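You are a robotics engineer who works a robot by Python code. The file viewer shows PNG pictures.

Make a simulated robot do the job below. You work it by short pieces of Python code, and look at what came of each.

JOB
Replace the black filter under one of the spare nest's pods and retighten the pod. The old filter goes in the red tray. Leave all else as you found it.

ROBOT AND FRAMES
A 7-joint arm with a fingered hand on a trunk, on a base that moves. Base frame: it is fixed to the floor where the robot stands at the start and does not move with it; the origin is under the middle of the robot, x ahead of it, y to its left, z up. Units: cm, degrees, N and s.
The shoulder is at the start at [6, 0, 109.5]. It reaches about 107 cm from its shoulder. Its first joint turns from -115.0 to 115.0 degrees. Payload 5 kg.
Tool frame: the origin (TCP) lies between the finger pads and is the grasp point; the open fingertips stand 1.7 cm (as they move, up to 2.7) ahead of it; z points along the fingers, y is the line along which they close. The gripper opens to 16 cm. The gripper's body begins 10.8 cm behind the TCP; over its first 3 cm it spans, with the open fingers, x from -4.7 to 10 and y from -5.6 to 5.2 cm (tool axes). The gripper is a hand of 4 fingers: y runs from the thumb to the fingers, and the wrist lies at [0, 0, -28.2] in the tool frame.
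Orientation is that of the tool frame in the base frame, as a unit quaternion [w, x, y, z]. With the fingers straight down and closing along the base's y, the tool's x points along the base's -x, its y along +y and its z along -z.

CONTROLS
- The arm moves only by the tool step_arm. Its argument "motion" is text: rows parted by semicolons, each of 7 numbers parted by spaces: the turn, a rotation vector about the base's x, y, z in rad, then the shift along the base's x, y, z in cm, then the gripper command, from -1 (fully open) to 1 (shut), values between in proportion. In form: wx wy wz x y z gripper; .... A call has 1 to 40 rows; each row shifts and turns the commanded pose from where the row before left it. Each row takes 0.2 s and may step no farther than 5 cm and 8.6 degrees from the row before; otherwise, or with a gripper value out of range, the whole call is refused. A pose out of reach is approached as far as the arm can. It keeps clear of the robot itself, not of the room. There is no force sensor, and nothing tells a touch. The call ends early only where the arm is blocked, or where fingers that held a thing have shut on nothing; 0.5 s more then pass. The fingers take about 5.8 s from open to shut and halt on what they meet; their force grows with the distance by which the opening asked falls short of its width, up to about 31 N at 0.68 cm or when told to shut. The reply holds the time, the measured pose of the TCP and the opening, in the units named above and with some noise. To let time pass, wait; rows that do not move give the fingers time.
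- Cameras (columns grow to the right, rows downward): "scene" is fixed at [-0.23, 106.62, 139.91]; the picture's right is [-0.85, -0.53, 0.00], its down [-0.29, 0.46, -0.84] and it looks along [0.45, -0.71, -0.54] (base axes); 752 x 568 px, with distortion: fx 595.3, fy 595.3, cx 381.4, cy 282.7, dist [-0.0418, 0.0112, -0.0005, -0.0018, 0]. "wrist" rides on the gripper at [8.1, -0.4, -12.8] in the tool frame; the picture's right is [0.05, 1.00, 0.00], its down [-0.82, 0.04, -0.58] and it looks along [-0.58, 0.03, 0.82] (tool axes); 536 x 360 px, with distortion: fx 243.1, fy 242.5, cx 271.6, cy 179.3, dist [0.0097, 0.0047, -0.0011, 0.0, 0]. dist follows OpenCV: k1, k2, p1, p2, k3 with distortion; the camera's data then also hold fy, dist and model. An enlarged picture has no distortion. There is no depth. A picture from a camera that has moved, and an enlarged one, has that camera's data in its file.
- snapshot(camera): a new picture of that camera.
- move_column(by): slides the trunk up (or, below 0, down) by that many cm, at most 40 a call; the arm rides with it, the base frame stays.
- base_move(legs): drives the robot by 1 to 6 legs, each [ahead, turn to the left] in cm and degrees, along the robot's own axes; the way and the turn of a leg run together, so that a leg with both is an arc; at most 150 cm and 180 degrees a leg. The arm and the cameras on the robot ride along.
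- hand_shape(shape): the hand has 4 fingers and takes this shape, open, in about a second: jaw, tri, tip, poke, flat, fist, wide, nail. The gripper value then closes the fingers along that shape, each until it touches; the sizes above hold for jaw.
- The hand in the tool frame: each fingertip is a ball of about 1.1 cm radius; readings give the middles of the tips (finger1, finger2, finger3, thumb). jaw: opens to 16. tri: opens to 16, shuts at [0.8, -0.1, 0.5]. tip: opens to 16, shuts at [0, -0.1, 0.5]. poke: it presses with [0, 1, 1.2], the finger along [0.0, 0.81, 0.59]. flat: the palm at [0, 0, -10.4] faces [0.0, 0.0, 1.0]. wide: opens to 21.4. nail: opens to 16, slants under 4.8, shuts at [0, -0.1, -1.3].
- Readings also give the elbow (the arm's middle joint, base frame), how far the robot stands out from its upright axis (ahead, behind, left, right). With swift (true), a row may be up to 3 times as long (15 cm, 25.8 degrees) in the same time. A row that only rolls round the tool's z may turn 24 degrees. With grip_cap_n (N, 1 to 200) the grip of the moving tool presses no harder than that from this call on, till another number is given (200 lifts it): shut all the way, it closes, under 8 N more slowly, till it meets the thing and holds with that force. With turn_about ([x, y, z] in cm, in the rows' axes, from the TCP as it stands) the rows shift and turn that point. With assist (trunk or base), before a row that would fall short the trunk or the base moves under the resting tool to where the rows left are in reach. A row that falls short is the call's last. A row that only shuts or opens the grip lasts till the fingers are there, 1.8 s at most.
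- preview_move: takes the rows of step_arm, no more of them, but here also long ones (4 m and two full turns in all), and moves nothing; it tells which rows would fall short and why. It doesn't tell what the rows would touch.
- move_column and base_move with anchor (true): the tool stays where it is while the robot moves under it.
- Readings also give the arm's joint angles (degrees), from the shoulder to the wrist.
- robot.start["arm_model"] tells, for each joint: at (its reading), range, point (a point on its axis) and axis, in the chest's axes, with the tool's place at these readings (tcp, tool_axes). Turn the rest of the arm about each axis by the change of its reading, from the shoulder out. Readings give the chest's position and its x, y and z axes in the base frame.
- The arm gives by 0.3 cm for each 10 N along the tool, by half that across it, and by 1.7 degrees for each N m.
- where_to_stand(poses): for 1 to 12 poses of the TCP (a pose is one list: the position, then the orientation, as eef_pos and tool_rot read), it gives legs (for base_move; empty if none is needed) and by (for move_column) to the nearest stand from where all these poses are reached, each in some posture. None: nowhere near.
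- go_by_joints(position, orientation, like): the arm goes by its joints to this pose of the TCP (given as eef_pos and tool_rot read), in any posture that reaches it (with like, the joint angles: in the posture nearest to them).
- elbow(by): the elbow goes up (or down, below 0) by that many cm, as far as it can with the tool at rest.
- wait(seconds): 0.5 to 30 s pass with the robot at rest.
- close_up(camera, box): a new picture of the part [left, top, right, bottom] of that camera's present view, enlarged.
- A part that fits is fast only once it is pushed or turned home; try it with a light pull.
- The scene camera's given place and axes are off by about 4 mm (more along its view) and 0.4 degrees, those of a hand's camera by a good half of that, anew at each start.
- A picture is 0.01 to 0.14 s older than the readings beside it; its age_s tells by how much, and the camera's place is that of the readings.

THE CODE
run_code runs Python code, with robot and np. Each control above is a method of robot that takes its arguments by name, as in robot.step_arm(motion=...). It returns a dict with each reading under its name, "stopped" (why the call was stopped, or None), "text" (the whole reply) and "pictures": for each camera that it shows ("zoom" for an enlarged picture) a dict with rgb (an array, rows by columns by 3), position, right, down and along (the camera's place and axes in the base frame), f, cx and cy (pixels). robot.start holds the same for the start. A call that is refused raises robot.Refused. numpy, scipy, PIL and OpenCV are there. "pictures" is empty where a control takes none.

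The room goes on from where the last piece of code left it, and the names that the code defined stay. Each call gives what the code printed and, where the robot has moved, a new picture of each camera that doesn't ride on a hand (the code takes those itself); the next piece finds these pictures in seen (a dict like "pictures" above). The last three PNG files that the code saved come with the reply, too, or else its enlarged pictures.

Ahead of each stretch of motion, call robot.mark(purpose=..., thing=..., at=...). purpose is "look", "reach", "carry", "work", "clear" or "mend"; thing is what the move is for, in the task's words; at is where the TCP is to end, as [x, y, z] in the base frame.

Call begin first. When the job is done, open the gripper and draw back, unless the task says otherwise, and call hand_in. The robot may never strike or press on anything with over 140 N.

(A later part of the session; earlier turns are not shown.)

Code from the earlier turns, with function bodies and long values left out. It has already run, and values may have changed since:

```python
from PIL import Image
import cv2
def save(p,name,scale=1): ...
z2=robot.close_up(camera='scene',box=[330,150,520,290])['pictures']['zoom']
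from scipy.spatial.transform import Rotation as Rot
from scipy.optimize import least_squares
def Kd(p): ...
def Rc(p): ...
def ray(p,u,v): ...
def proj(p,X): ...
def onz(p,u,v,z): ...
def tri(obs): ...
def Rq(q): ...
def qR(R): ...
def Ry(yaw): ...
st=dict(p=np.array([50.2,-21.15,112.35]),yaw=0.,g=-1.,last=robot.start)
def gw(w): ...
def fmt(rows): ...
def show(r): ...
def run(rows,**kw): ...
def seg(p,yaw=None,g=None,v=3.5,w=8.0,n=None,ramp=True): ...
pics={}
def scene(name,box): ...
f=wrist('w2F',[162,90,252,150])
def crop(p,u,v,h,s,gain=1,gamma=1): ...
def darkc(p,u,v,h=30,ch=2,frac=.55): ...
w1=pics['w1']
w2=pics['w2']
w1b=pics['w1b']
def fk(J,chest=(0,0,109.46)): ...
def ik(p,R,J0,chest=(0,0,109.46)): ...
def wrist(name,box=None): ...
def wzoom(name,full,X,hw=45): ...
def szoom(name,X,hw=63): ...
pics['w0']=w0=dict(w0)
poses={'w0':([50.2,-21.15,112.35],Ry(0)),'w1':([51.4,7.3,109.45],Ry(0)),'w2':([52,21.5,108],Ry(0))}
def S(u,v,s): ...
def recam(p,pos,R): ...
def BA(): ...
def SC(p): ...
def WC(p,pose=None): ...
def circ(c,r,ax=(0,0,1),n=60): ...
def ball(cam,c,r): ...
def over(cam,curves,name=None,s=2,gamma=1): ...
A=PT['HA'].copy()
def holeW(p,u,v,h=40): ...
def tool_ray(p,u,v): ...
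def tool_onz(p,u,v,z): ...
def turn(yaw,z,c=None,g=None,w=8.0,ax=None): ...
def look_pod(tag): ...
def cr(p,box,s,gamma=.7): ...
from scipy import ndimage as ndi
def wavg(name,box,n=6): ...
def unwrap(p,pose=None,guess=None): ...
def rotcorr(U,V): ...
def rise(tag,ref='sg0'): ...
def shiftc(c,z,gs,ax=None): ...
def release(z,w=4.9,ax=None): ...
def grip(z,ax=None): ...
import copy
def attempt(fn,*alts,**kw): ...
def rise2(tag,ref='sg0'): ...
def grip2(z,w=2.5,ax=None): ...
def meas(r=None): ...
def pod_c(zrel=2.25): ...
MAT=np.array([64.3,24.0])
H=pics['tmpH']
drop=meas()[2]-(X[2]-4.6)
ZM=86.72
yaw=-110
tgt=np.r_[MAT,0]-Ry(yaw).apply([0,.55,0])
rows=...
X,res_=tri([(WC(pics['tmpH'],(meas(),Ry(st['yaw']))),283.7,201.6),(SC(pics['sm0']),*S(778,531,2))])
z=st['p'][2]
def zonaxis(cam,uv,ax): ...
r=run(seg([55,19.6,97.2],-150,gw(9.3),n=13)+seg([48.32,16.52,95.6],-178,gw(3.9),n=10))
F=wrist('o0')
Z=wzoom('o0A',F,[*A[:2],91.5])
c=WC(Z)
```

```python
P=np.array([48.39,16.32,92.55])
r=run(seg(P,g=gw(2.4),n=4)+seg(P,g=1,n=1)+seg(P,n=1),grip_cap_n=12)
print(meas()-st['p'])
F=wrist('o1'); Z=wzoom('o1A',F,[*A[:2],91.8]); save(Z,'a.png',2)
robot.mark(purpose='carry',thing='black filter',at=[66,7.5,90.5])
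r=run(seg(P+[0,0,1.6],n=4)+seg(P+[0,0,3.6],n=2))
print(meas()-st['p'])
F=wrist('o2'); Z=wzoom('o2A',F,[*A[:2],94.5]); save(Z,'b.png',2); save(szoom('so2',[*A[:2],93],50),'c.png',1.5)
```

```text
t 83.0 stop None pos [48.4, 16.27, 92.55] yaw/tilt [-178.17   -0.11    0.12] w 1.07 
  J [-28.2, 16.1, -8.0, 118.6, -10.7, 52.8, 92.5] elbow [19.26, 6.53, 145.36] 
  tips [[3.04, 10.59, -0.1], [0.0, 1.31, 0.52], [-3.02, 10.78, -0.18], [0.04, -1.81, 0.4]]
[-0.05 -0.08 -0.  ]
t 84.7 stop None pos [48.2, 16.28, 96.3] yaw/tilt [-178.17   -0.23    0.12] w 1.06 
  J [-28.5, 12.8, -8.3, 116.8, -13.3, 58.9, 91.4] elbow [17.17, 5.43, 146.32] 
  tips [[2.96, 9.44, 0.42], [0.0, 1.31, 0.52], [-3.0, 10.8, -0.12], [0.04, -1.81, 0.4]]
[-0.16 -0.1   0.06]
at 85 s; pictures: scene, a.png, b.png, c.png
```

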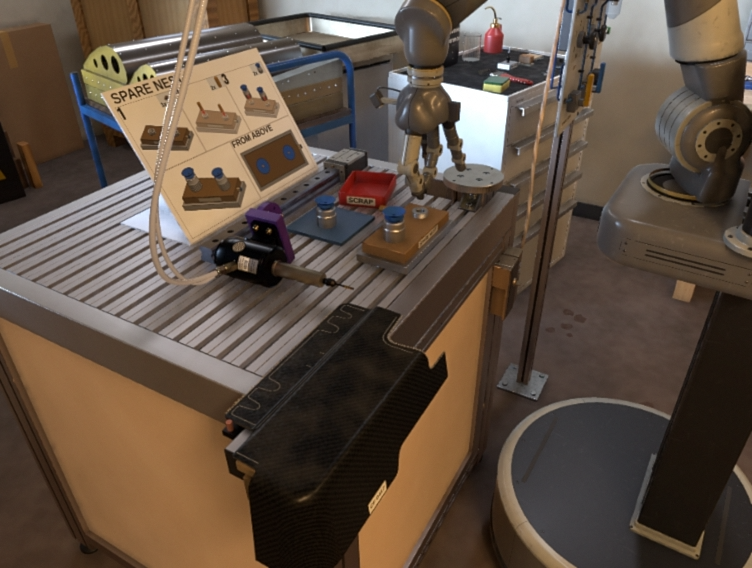

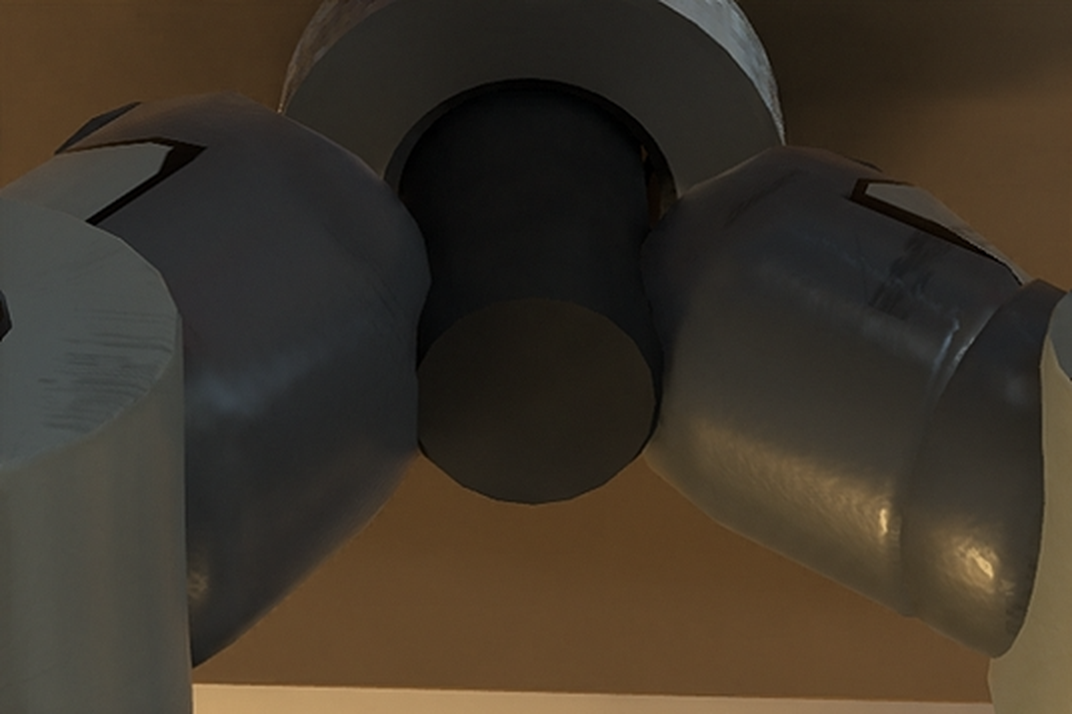

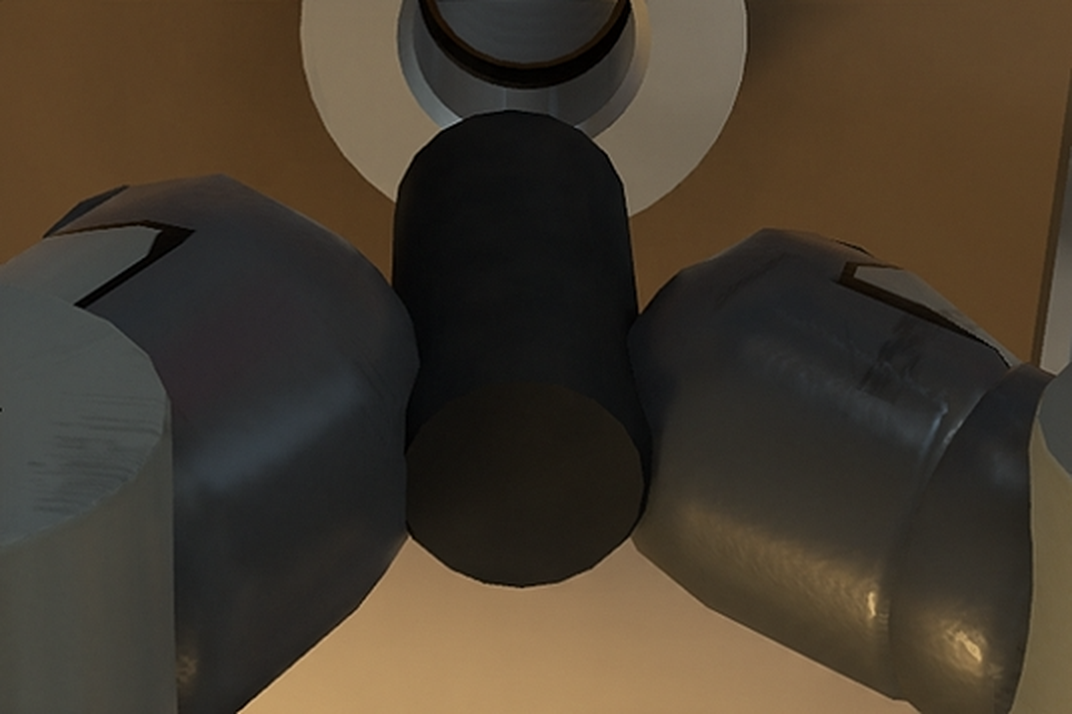

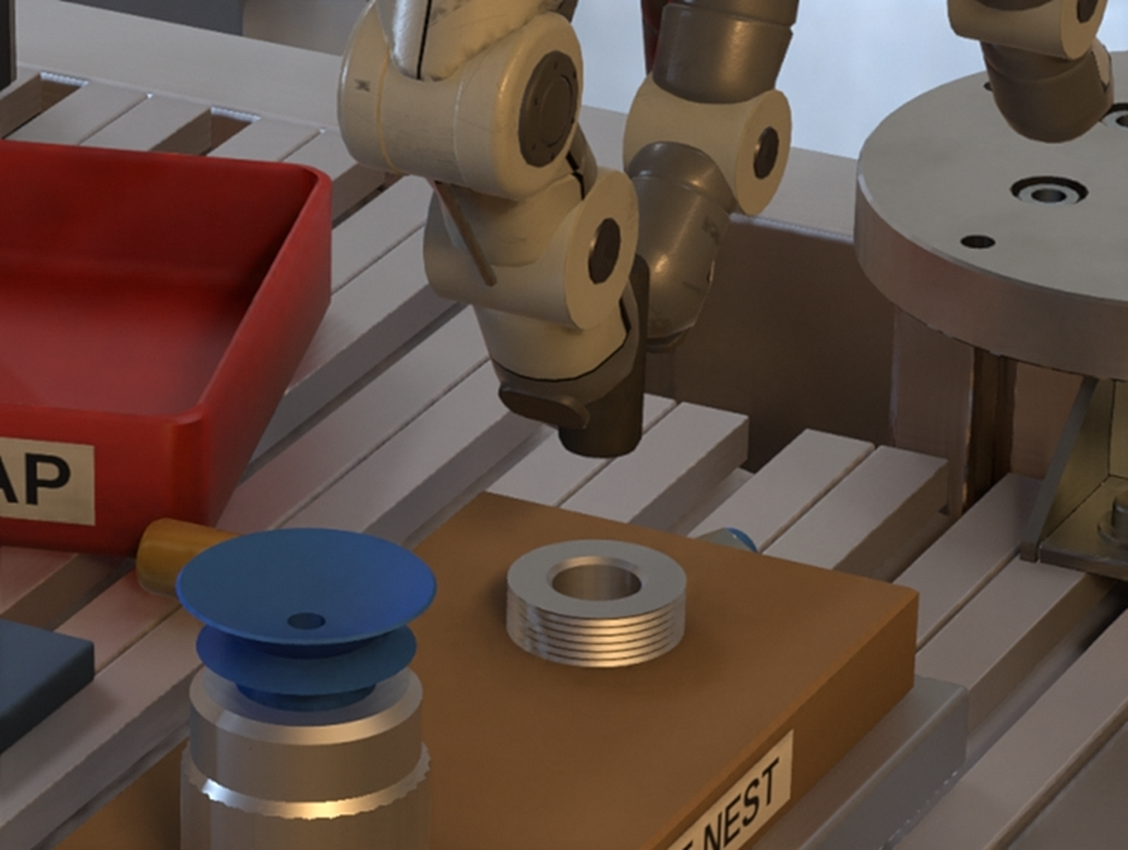

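```python
Z=wzoom('o2S',pics['o2'],[*A[:2],90.5],30); save(Z,'a.png',2)
c1=WC(w1,poses['w1']); c2=WC(w2,poses['w2'])
print('tray corner',tri([(WC(f,poses['w2']),*S(420,550,2)),(WC(w1b,poses['w1']),*S(515,422,2)),(SC(pics['so2']),*S(195,418,1.5))]))
TC=np.array([onz(c1,*S(u,v,2),89.35) for u,v in((443,317),(594,278),(618,378),(484,409))]); print(TC,TC.mean(0))
print('carriage',[onz(c1,*S(u,v,2),91) for u,v in((383,428),(498,428))], tri([(c1,*S(506,450,2)),(c2,*S(343,450,2))]))
# new filter: fit a cylinder to outline points
def seg_bronze(p):
    im=np.asarray(p['rgb']).astype(float); R,G,B=im[...,0],im[...,1],im[...,2]
    return ((G-B)/(R+G+B+1)>0.1)&(G/(R+1)>0.45)
views=[WC(f,poses['w2']),WC(w1b,poses['w1']),WC(pics['m0F'],(pics['m0F']['cp']+[0,-.03,.09],pics['m0F']['cR'])),WC(pics['m1F'],(pics['m1F']['cp']+[-.03,.03,.14],pics['m1F']['cR']))]
Pn=tri([(views[0],*S(502,233,2)),(views[1],*S(548,271,2))]);print(Pn)
def cylpts(p0,p1,r=.7,ch=.08):
    p0=np.array(p0,float);p1=np.array(p1,float);d=(p1-p0)/np.linalg.norm(p1-p0)
    return np.vstack([circ(p0,r-ch,d),circ(p0+d*ch,r,d),circ(p1-d*ch,r,d),circ(p1,r-ch,d)])
def hull(cam,X): return cv2.convexHull(proj(cam,X).astype(np.float32))
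def contour(cam,X,mask):
    u,v=proj(cam,X)[0]; m=cv2.morphologyEx(mask.astype(np.uint8),cv2.MORPH_OPEN,np.ones((3,3),np.uint8)); l,n=ndi.label(m); m=(l==l[int(v),int(u)]).astype(np.uint8)
    return max(cv2.findContours(m,cv2.RETR_EXTERNAL,cv2.CHAIN_APPROX_NONE)[0],key=len)[:,0].astype(float)
cons=[contour(v,[58.2,12.4,86.9],seg_bronze(v)) for v in views]; cons=[c[::max(1,len(c)//60)] for c in cons]
def resF(x):
    X=cylpts(x[:3],[x[3],x[4],x[2]]); o=[]
    for i,(v,c) in enumerate(zip(views,cons)):
        h=hull(v,X); o+=[cv2.pointPolygonTest(h,(float(a+x[5+2*i]),float(b+x[6+2*i])),True)-.5 for a,b in c]; o+=list(x[5+2*i:7+2*i]/(v['f']*.003)*2)
    return np.array(o)
o=least_squares(resF,np.r_[56.5,12.3,86.8,59.8,12.5,np.ones(8)*.5],loss='cauchy',f_scale=1.5,diff_step=np.r_[np.ones(5)*1e-4,np.ones(8)*.05]); print(o.x)
F0=o.x[:3].copy();F1=np.array([o.x[3],o.x[4],o.x[2]]); print(np.linalg.norm(F1-F0),np.degrees(np.arctan2(*(F1-F0)[1::-1])))
ims=[over(v,[cylpts(F0,F1)[::2]],None,1.5)[:530] for v in views]
Image.fromarray(np.vstack([np.hstack(ims[:2]),np.hstack(ims[2:])])).save('b.png')
```

```text
tray corner (array([59.51, 11.56, 89.11]), [0.04, 0.11, 0.11])
[[63.09  0.22 89.35]
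 [59.14 11.62 89.35]
 [68.34 14.73 89.35]
 [72.45  3.25 89.35]] [65.76  7.45 89.35]
carriage [array([73.67, -5.41, 91.  ]), array([73.15,  4.62, 91.  ])] (array([76.2 ,  5.33, 90.57]), [0.05, 0.05])
(array([56.45, 12.31, 86.85]), [0.04, 0.04])
[56.52 12.21 86.79 59.66 12.56 -2.79  2.13 -1.63 -0.39 -4.67 -2.83  0.24
 -4.79]
3.1649907785830154 6.28860925330511
at 85 s; pictures: a.png, b.png
```

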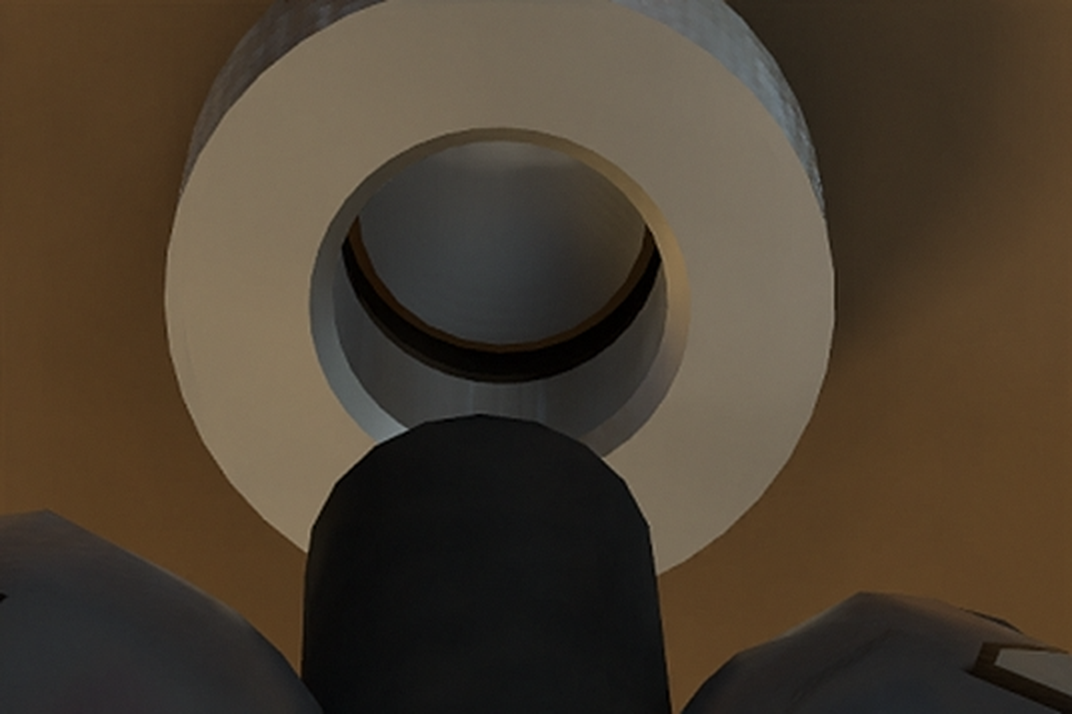

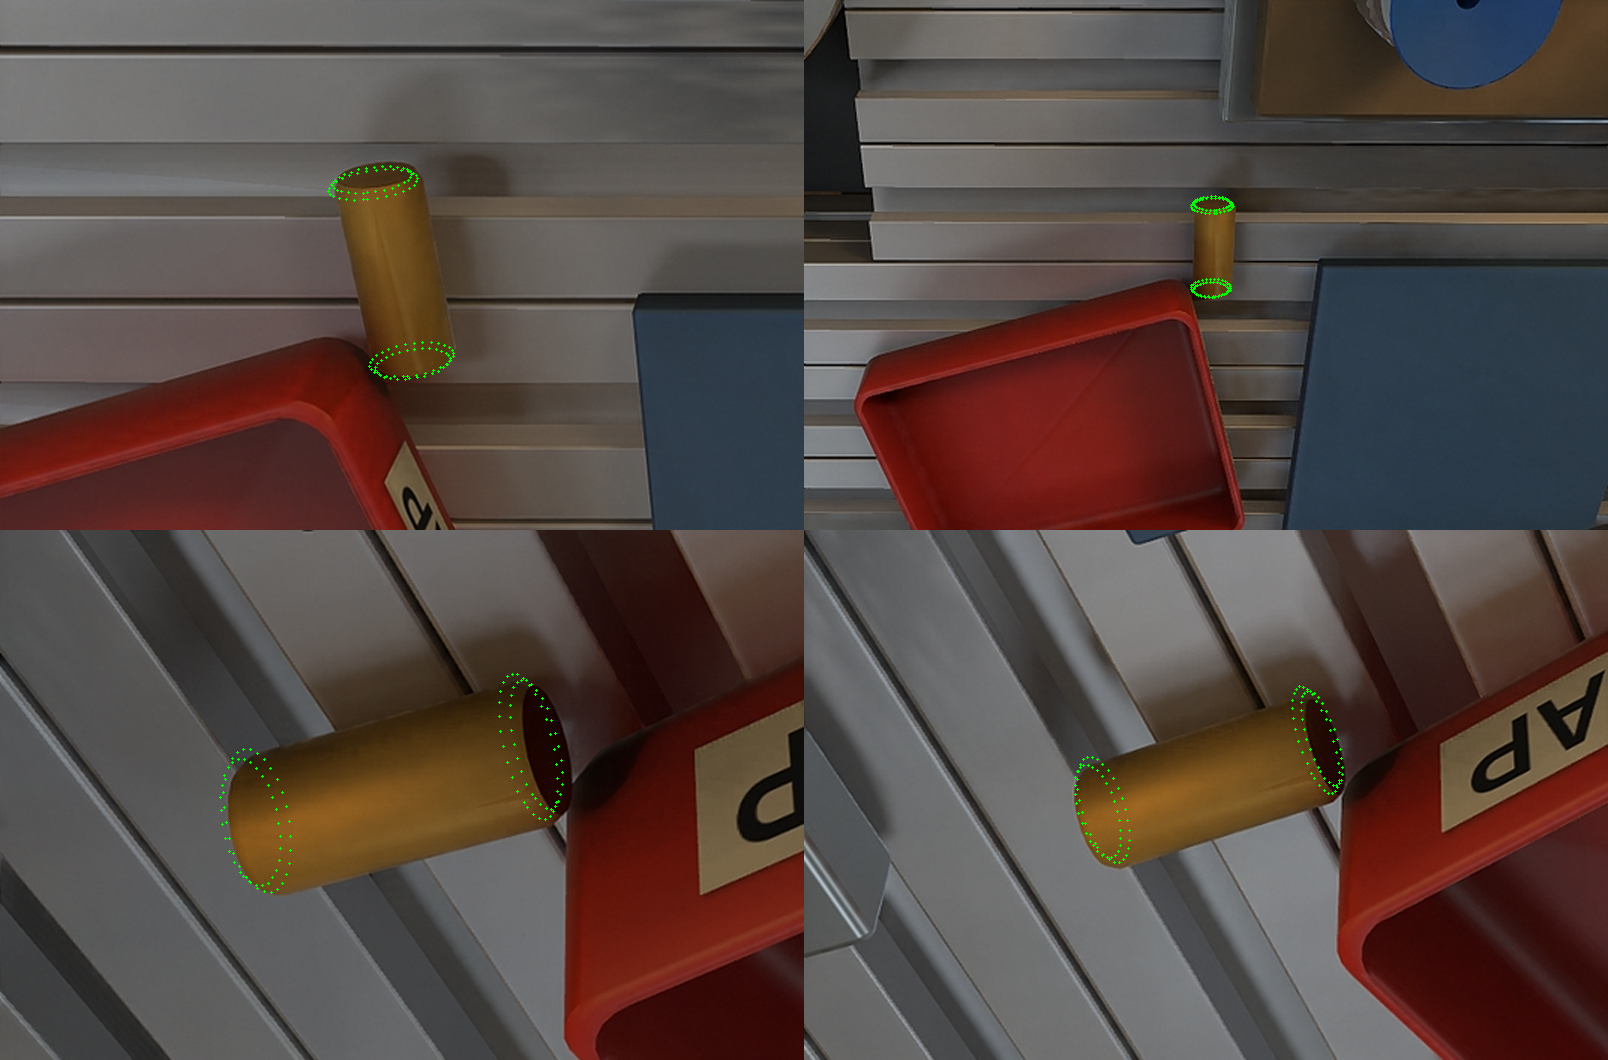

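```python
robot.mark(purpose='carry',thing='black filter',at=[65.9,7.3,89.55])
r=run(seg([59,10.8,95.6],-167,n=5)+seg([64.6,7.9,93.8],-162,n=3)+seg([65.9,7.3,91.5],-161,n=2)+seg([65.9,7.3,89.55],n=3))
print(meas()-st['p'])
F=wrist('t0'); save(F,'a.png',2); save(wzoom('t0A',F,[65.9,7.5,88],50),'b.png',2); save(szoom('st0',[64,7,90],80),'c.png',1.5)
```

```text
t 87.8 stop None pos [65.88, 7.44, 89.61] yaw/tilt [-161.13   -0.23    0.04] w 1.06 
  J [-12.2, 36.9, -7.3, 90.0, -11.3, 62.4, 57.3] elbow [31.74, 4.96, 138.15] 
  tips [[2.96, 9.44, 0.42], [0.0, 1.31, 0.52], [-3.0, 10.8, -0.12], [0.04, -1.81, 0.4]]
[-0.07  0.03  0.03]
at 88 s; pictures: scene, a.png, b.png, c.png
```

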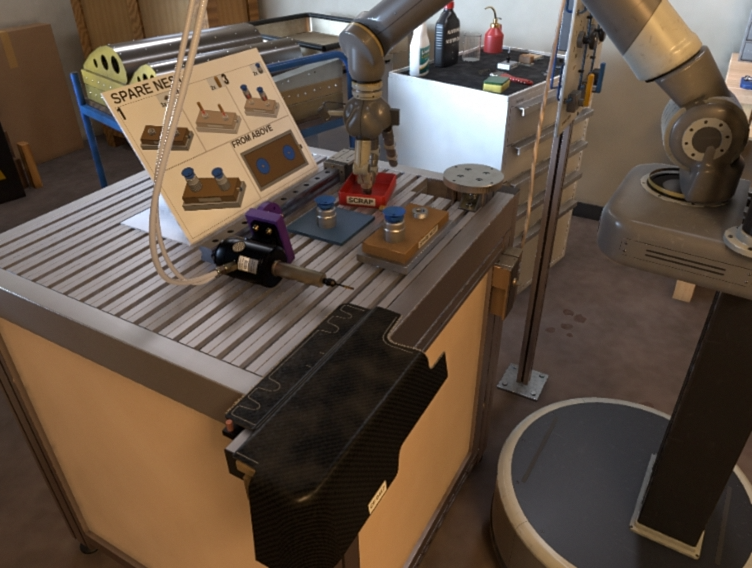

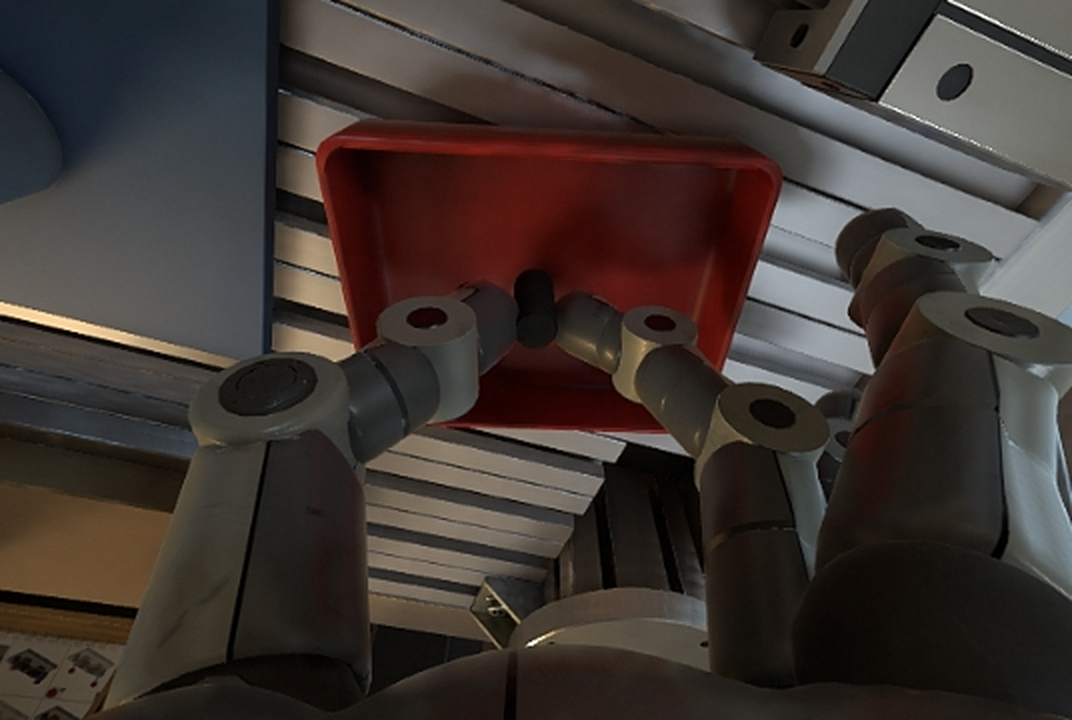

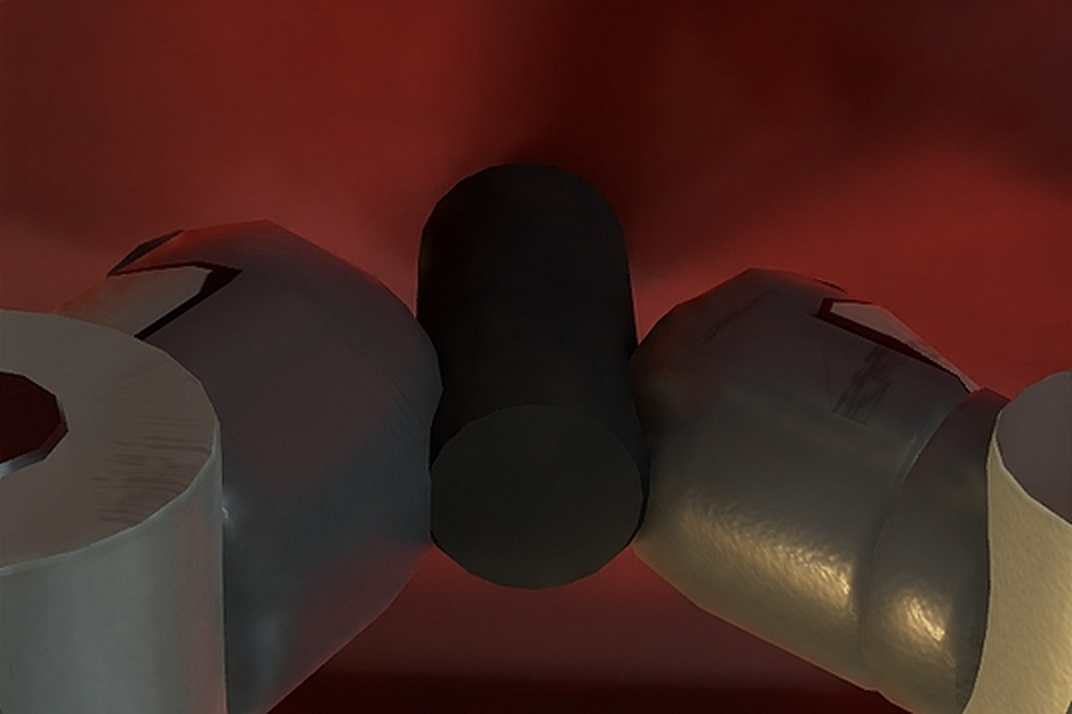

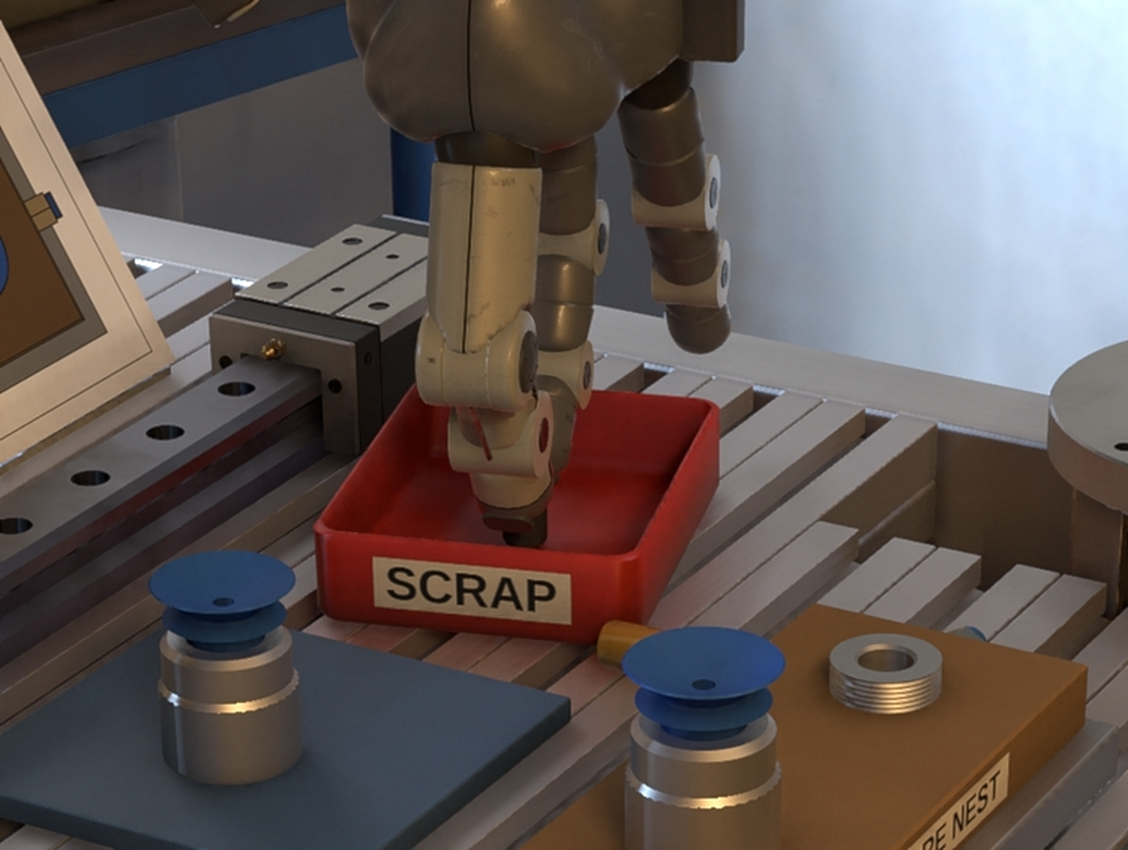

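```python
def RL(az,al): return Rot.from_euler('z',az,degrees=True)*Rot.from_euler('y',al,degrees=True)*Ry(-180)
st['R']=Ry(st['yaw'])
def segR(p,R=None,g=None,n=None,v=3.5,w=8.0):
    p=np.array(p,float);R=st['R'] if R is None else R;g=st['g'] if g is None else g
    d=p-st['p'];rv=(R*st['R'].inv()).as_rotvec()
    if n is None: n=max(1,int(np.ceil(max(np.linalg.norm(d)/v,np.degrees(np.linalg.norm(rv))/w))))
    rows=[[*(rv/n),*(d/n),st['g']+(g-st['g'])*(i+1)/n] for i in range(n)]
    st.update(p=p,R=R,g=g);return rows
def wrist(name,box=None):
    r=robot.snapshot(camera='wrist') if box is None else robot.close_up(camera='wrist',box=[int(b) for b in box])
    p=dict(r['pictures']['wrist' if box is None else 'zoom']); L=st['last']
    p.update(tcp=L['eef_pos'],rot=L['tool_rot'],J=L['joint angles'],chest=L['chest position'],cp=st['p'].copy(),cR=st['R'] if st.get('R') is not None else Ry(st['yaw']),tips=L['fingertips'],mp=meas()); pics[name]=p; return p
PIN=np.array([0,-0.25,0.46])
F0=np.array([56.5,12.27,86.79]);FD=np.array([np.cos(np.radians(6)),np.sin(np.radians(6)),0])
RP=RL(6,-28); G=F0+0.65*FD+[0,0,.55]
def prev(ps):
    keep={k:copy.copy(v) for k,v in st.items()}; rows=[]
    for p,R in ps: rows+=segR(p,R,n=1)
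    st.update(keep); return robot.preview_move(motion=fmt(rows))['text']
for az in (-30,-45,-55):
    RI=RL(az,62)
    ps=[([65.9,7.3,93.5],st['R']),(G+[0,0,5]-RP.apply(PIN),RP),(G-RP.apply(PIN),RP),(G+[0,0,7]-RP.apply(PIN),RP),(np.r_[A[:2],96]-RI.apply(PIN),RI),(np.r_[A[:2],91.8]-RI.apply(PIN),RI)]
    print(az,prev(ps))
    J=r['joint angles']
    for p,R in ps: J=ik(np.array(p),R,J)
    print(J,fk(J)[2][3])
print(ik(G-RP.apply(PIN),RP,r['joint angles']))
print('frame',tri([(WC(w0,poses['w0']),*S(652,108,2)),(SC(z2),728,185)]),onz(SC(z2),728,185,86.1),onz(SC(z2),655,174,86.1))
```

```text
-30 every row is in reach
fingertips at the last pose, as now bent (base frame): [[44.6, 7.4, 89.3], [47.3, 15.3, 91.8], [41.9, 7.4, 94.8], [49.0, 17.9, 91.9]]
[  1.42  53.01   7.13  81.28 -17.63 124.52  73.51] [ 39.26  -0.33 129.62]
-45 every row is in reach
fingertips at the last pose, as now bent (base frame): [[42.3, 8.6, 89.3], [47.0, 15.5, 91.8], [39.7, 9.4, 94.8], [49.3, 17.6, 91.9]]
[  4.18  48.04   3.75  91.27  -1.37 112.91  81.35] [ 37.34  -2.03 132.41]
-55 every row is in reach
fingertips at the last pose, as now bent (base frame): [[41.0, 9.7, 89.3], [46.8, 15.7, 91.8], [38.6, 11.0, 94.8], [49.5, 17.4, 91.9]]
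[  5.28  44.59   1.18  98.42   9.   105.87  84.69] [ 35.85  -2.68 134.26]
[-31.19  19.73 -16.79 131.22  14.01   2.67  85.52]
frame (array([ 44.24, -13.86,  84.08]), [3.42, 3.42]) [39.08 -9.12 86.1 ] [43.07 -8.42 86.1 ]
at 88 s; pictures: scene
```

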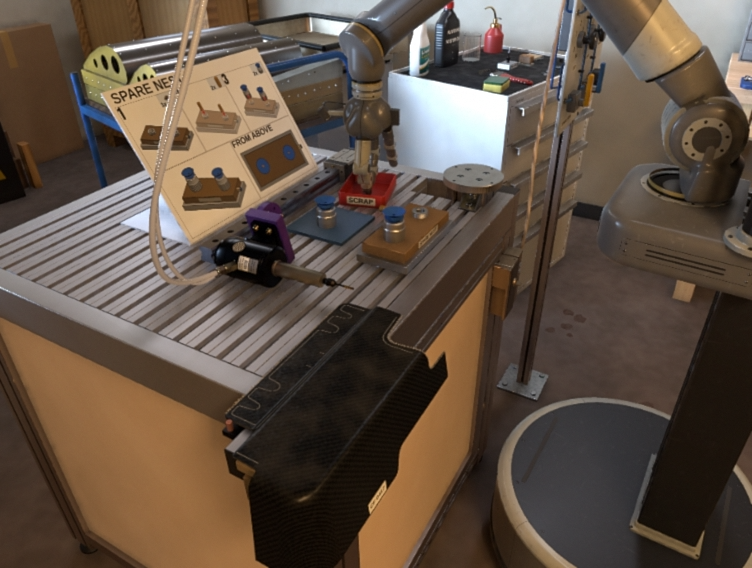

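```python
robot.mark(purpose='clear',thing='black filter',at=[65.6,7.4,93.2])
r=run(segR(st['p']+[0,0,-0.1],n=1)+segR(st['p'],g=gw(2.8),n=1)+segR([65.6,7.4,93.2],n=2))
robot.mark(purpose='reach',thing='new filter',at=list(np.round(G-RP.apply(PIN),2)))
r=run(segR(G+[0.5,-.2,5.2]-RP.apply(PIN),RP,n=6)+segR(G+[0,0,2.6]-RP.apply(PIN),n=3))
print(meas()-st['p'],np.degrees((Rq(r['tool_rot'])*st['R'].inv()).as_rotvec()))
F=wrist('n0'); Z=wzoom('n0F',F,F0+FD*1.2,60); over(WC(Z,(meas(),st['R'])),[cylpts(F0,F0+3.2*FD)[::2]],'a.png'); save(F,'b.png',2); save(szoom('sn0',[55,7,90],80),'c.png',2)
```

```text
t 89.8 stop None pos [65.54, 7.35, 93.27] yaw/tilt [-161.24   -0.34    0.06] w 2.8 
  J [-12.7, 33.7, -7.9, 89.5, -13.0, 66.8, 56.2] elbow [30.03, 4.78, 139.44] 
  tips [[3.02, 12.46, -1.5], [-0.03, 2.35, 0.52], [-2.93, 12.47, -1.45], [0.02, -2.73, 0.44]]
t 92.0 stop None pos [56.78, 12.02, 90.4] yaw/tilt [-173.3   -27.88    3.2 ] w 2.82 
  J [-32.3, 15.8, -17.7, 131.1, -3.4, 7.2, 100.2] elbow [18.76, 6.73, 145.48] 
  tips [[3.02, 12.46, -1.5], [-0.03, 2.35, 0.52], [-2.93, 12.47, -1.45], [0.02, -2.73, 0.44]]
[-0.23 -0.07  0.03] [ 0.06 -0.04 -0.08]
at 92 s; pictures: scene, a.png, b.png, c.png
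```

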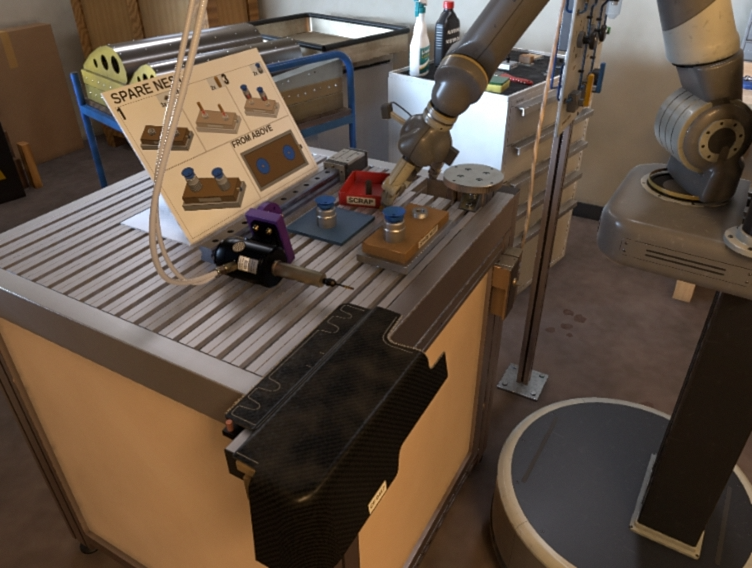

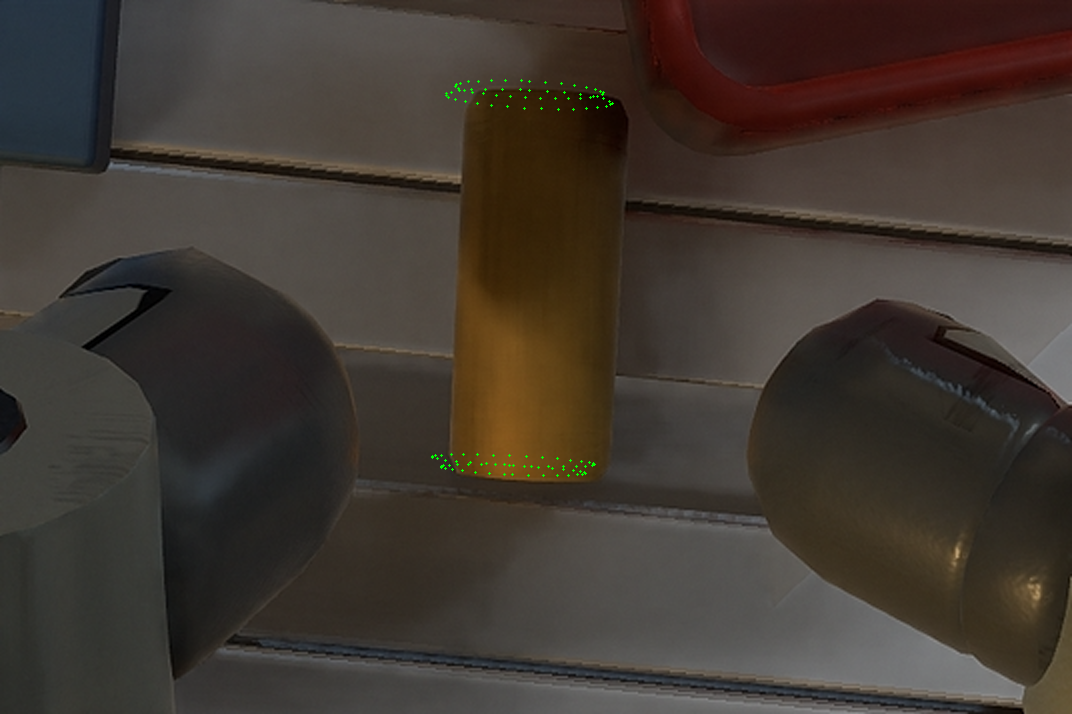

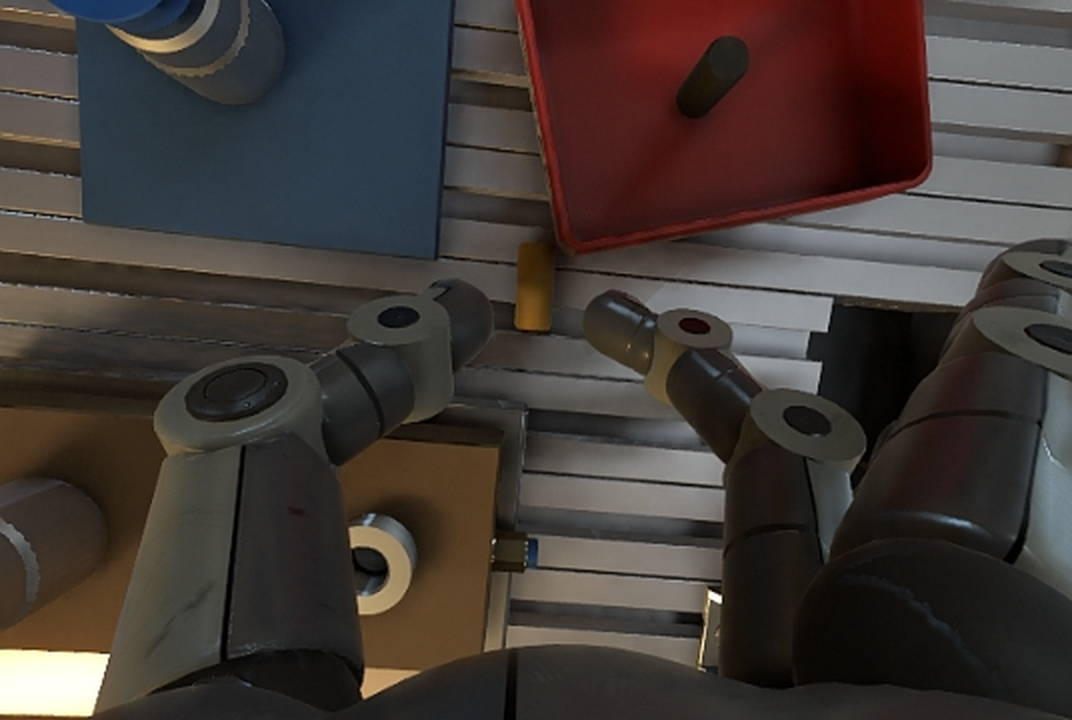

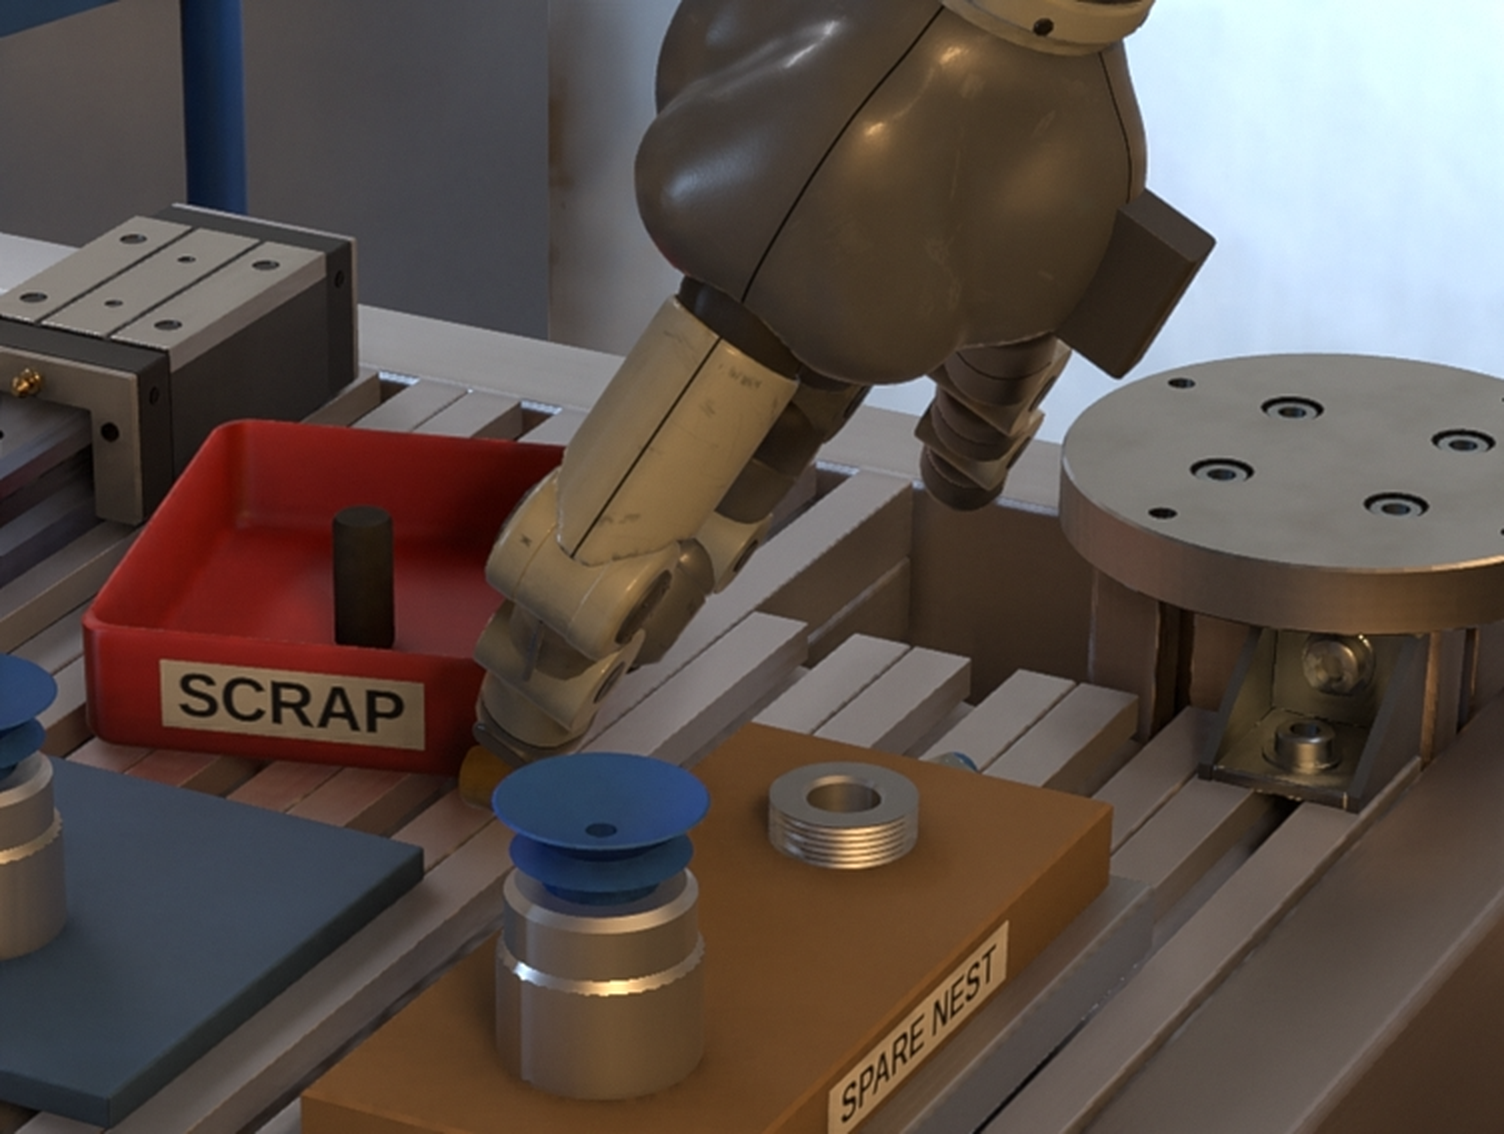

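```python
G2=G+[0.17,-0.07,-0.14]
r=run(segR(G2+[0,0,0.5]-RP.apply(PIN),g=gw(2.3),n=3)+segR(G2-RP.apply(PIN),n=2))
print(meas()-st['p'],np.degrees((Rq(r['tool_rot'])*st['R'].inv()).as_rotvec()),meas()+RP.apply(r['fingertips']))
Z=wrist('n1F',[222,118,322,185]); save(Z,'a.png',2)
r=run(segR(st['p'],g=1,n=1)+segR(st['p'],n=1),grip_cap_n=7)
print(meas()-st['p'],np.degrees((Rq(r['tool_rot'])*st['R'].inv()).as_rotvec()),meas()+RP.apply(r['fingertips']))
Z=wrist('n2F',[222,118,322,185]); save(Z,'b.png',2); save(szoom('sn2',[55,7,90],80),'c.png',2)
```

```text
t 93.3 stop None pos [56.97, 12.07, 87.9] yaw/tilt [-173.3   -27.88    3.2 ] w 2.24 
  J [-29.8, 19.5, -15.3, 131.2, -1.0, 2.7, 100.4] elbow [20.78, 7.56, 144.54] 
  tips [[3.02, 12.46, -1.5], [0.03, 1.97, 0.64], [-2.93, 12.47, -1.45], [-0.01, -2.49, 0.43]]
[-0.16 -0.02  0.22] [ 0.06 -0.04 -0.08] [[60.22 -0.21 90.57]
 [57.5  10.05 87.28]
 [55.02 -0.77 87.74]
 [56.9  14.47 87.45]]
t 95.0 stop None pos [56.9, 11.98, 87.85] yaw/tilt [-173.23  -27.89    2.98] w 0.89 
  J [-30.0, 19.5, -15.5, 131.2, -1.1, 2.8, 100.4] elbow [20.78, 7.56, 144.54] 
  tips [[3.09, 10.83, -0.26], [0.0, 1.45, 0.6], [-3.05, 11.3, -0.56], [-0.07, -1.56, 0.42]]
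[-0.21 -0.08  0.2 ] [-0.19 -0.05 -0.02] [[60.65  1.42 89.48]
 [57.35 10.51 87.27]
 [55.16  0.37 86.87]
 [56.89 13.49 87.4 ]]
at 95 s; pictures: scene, a.png, b.png, c.png
```

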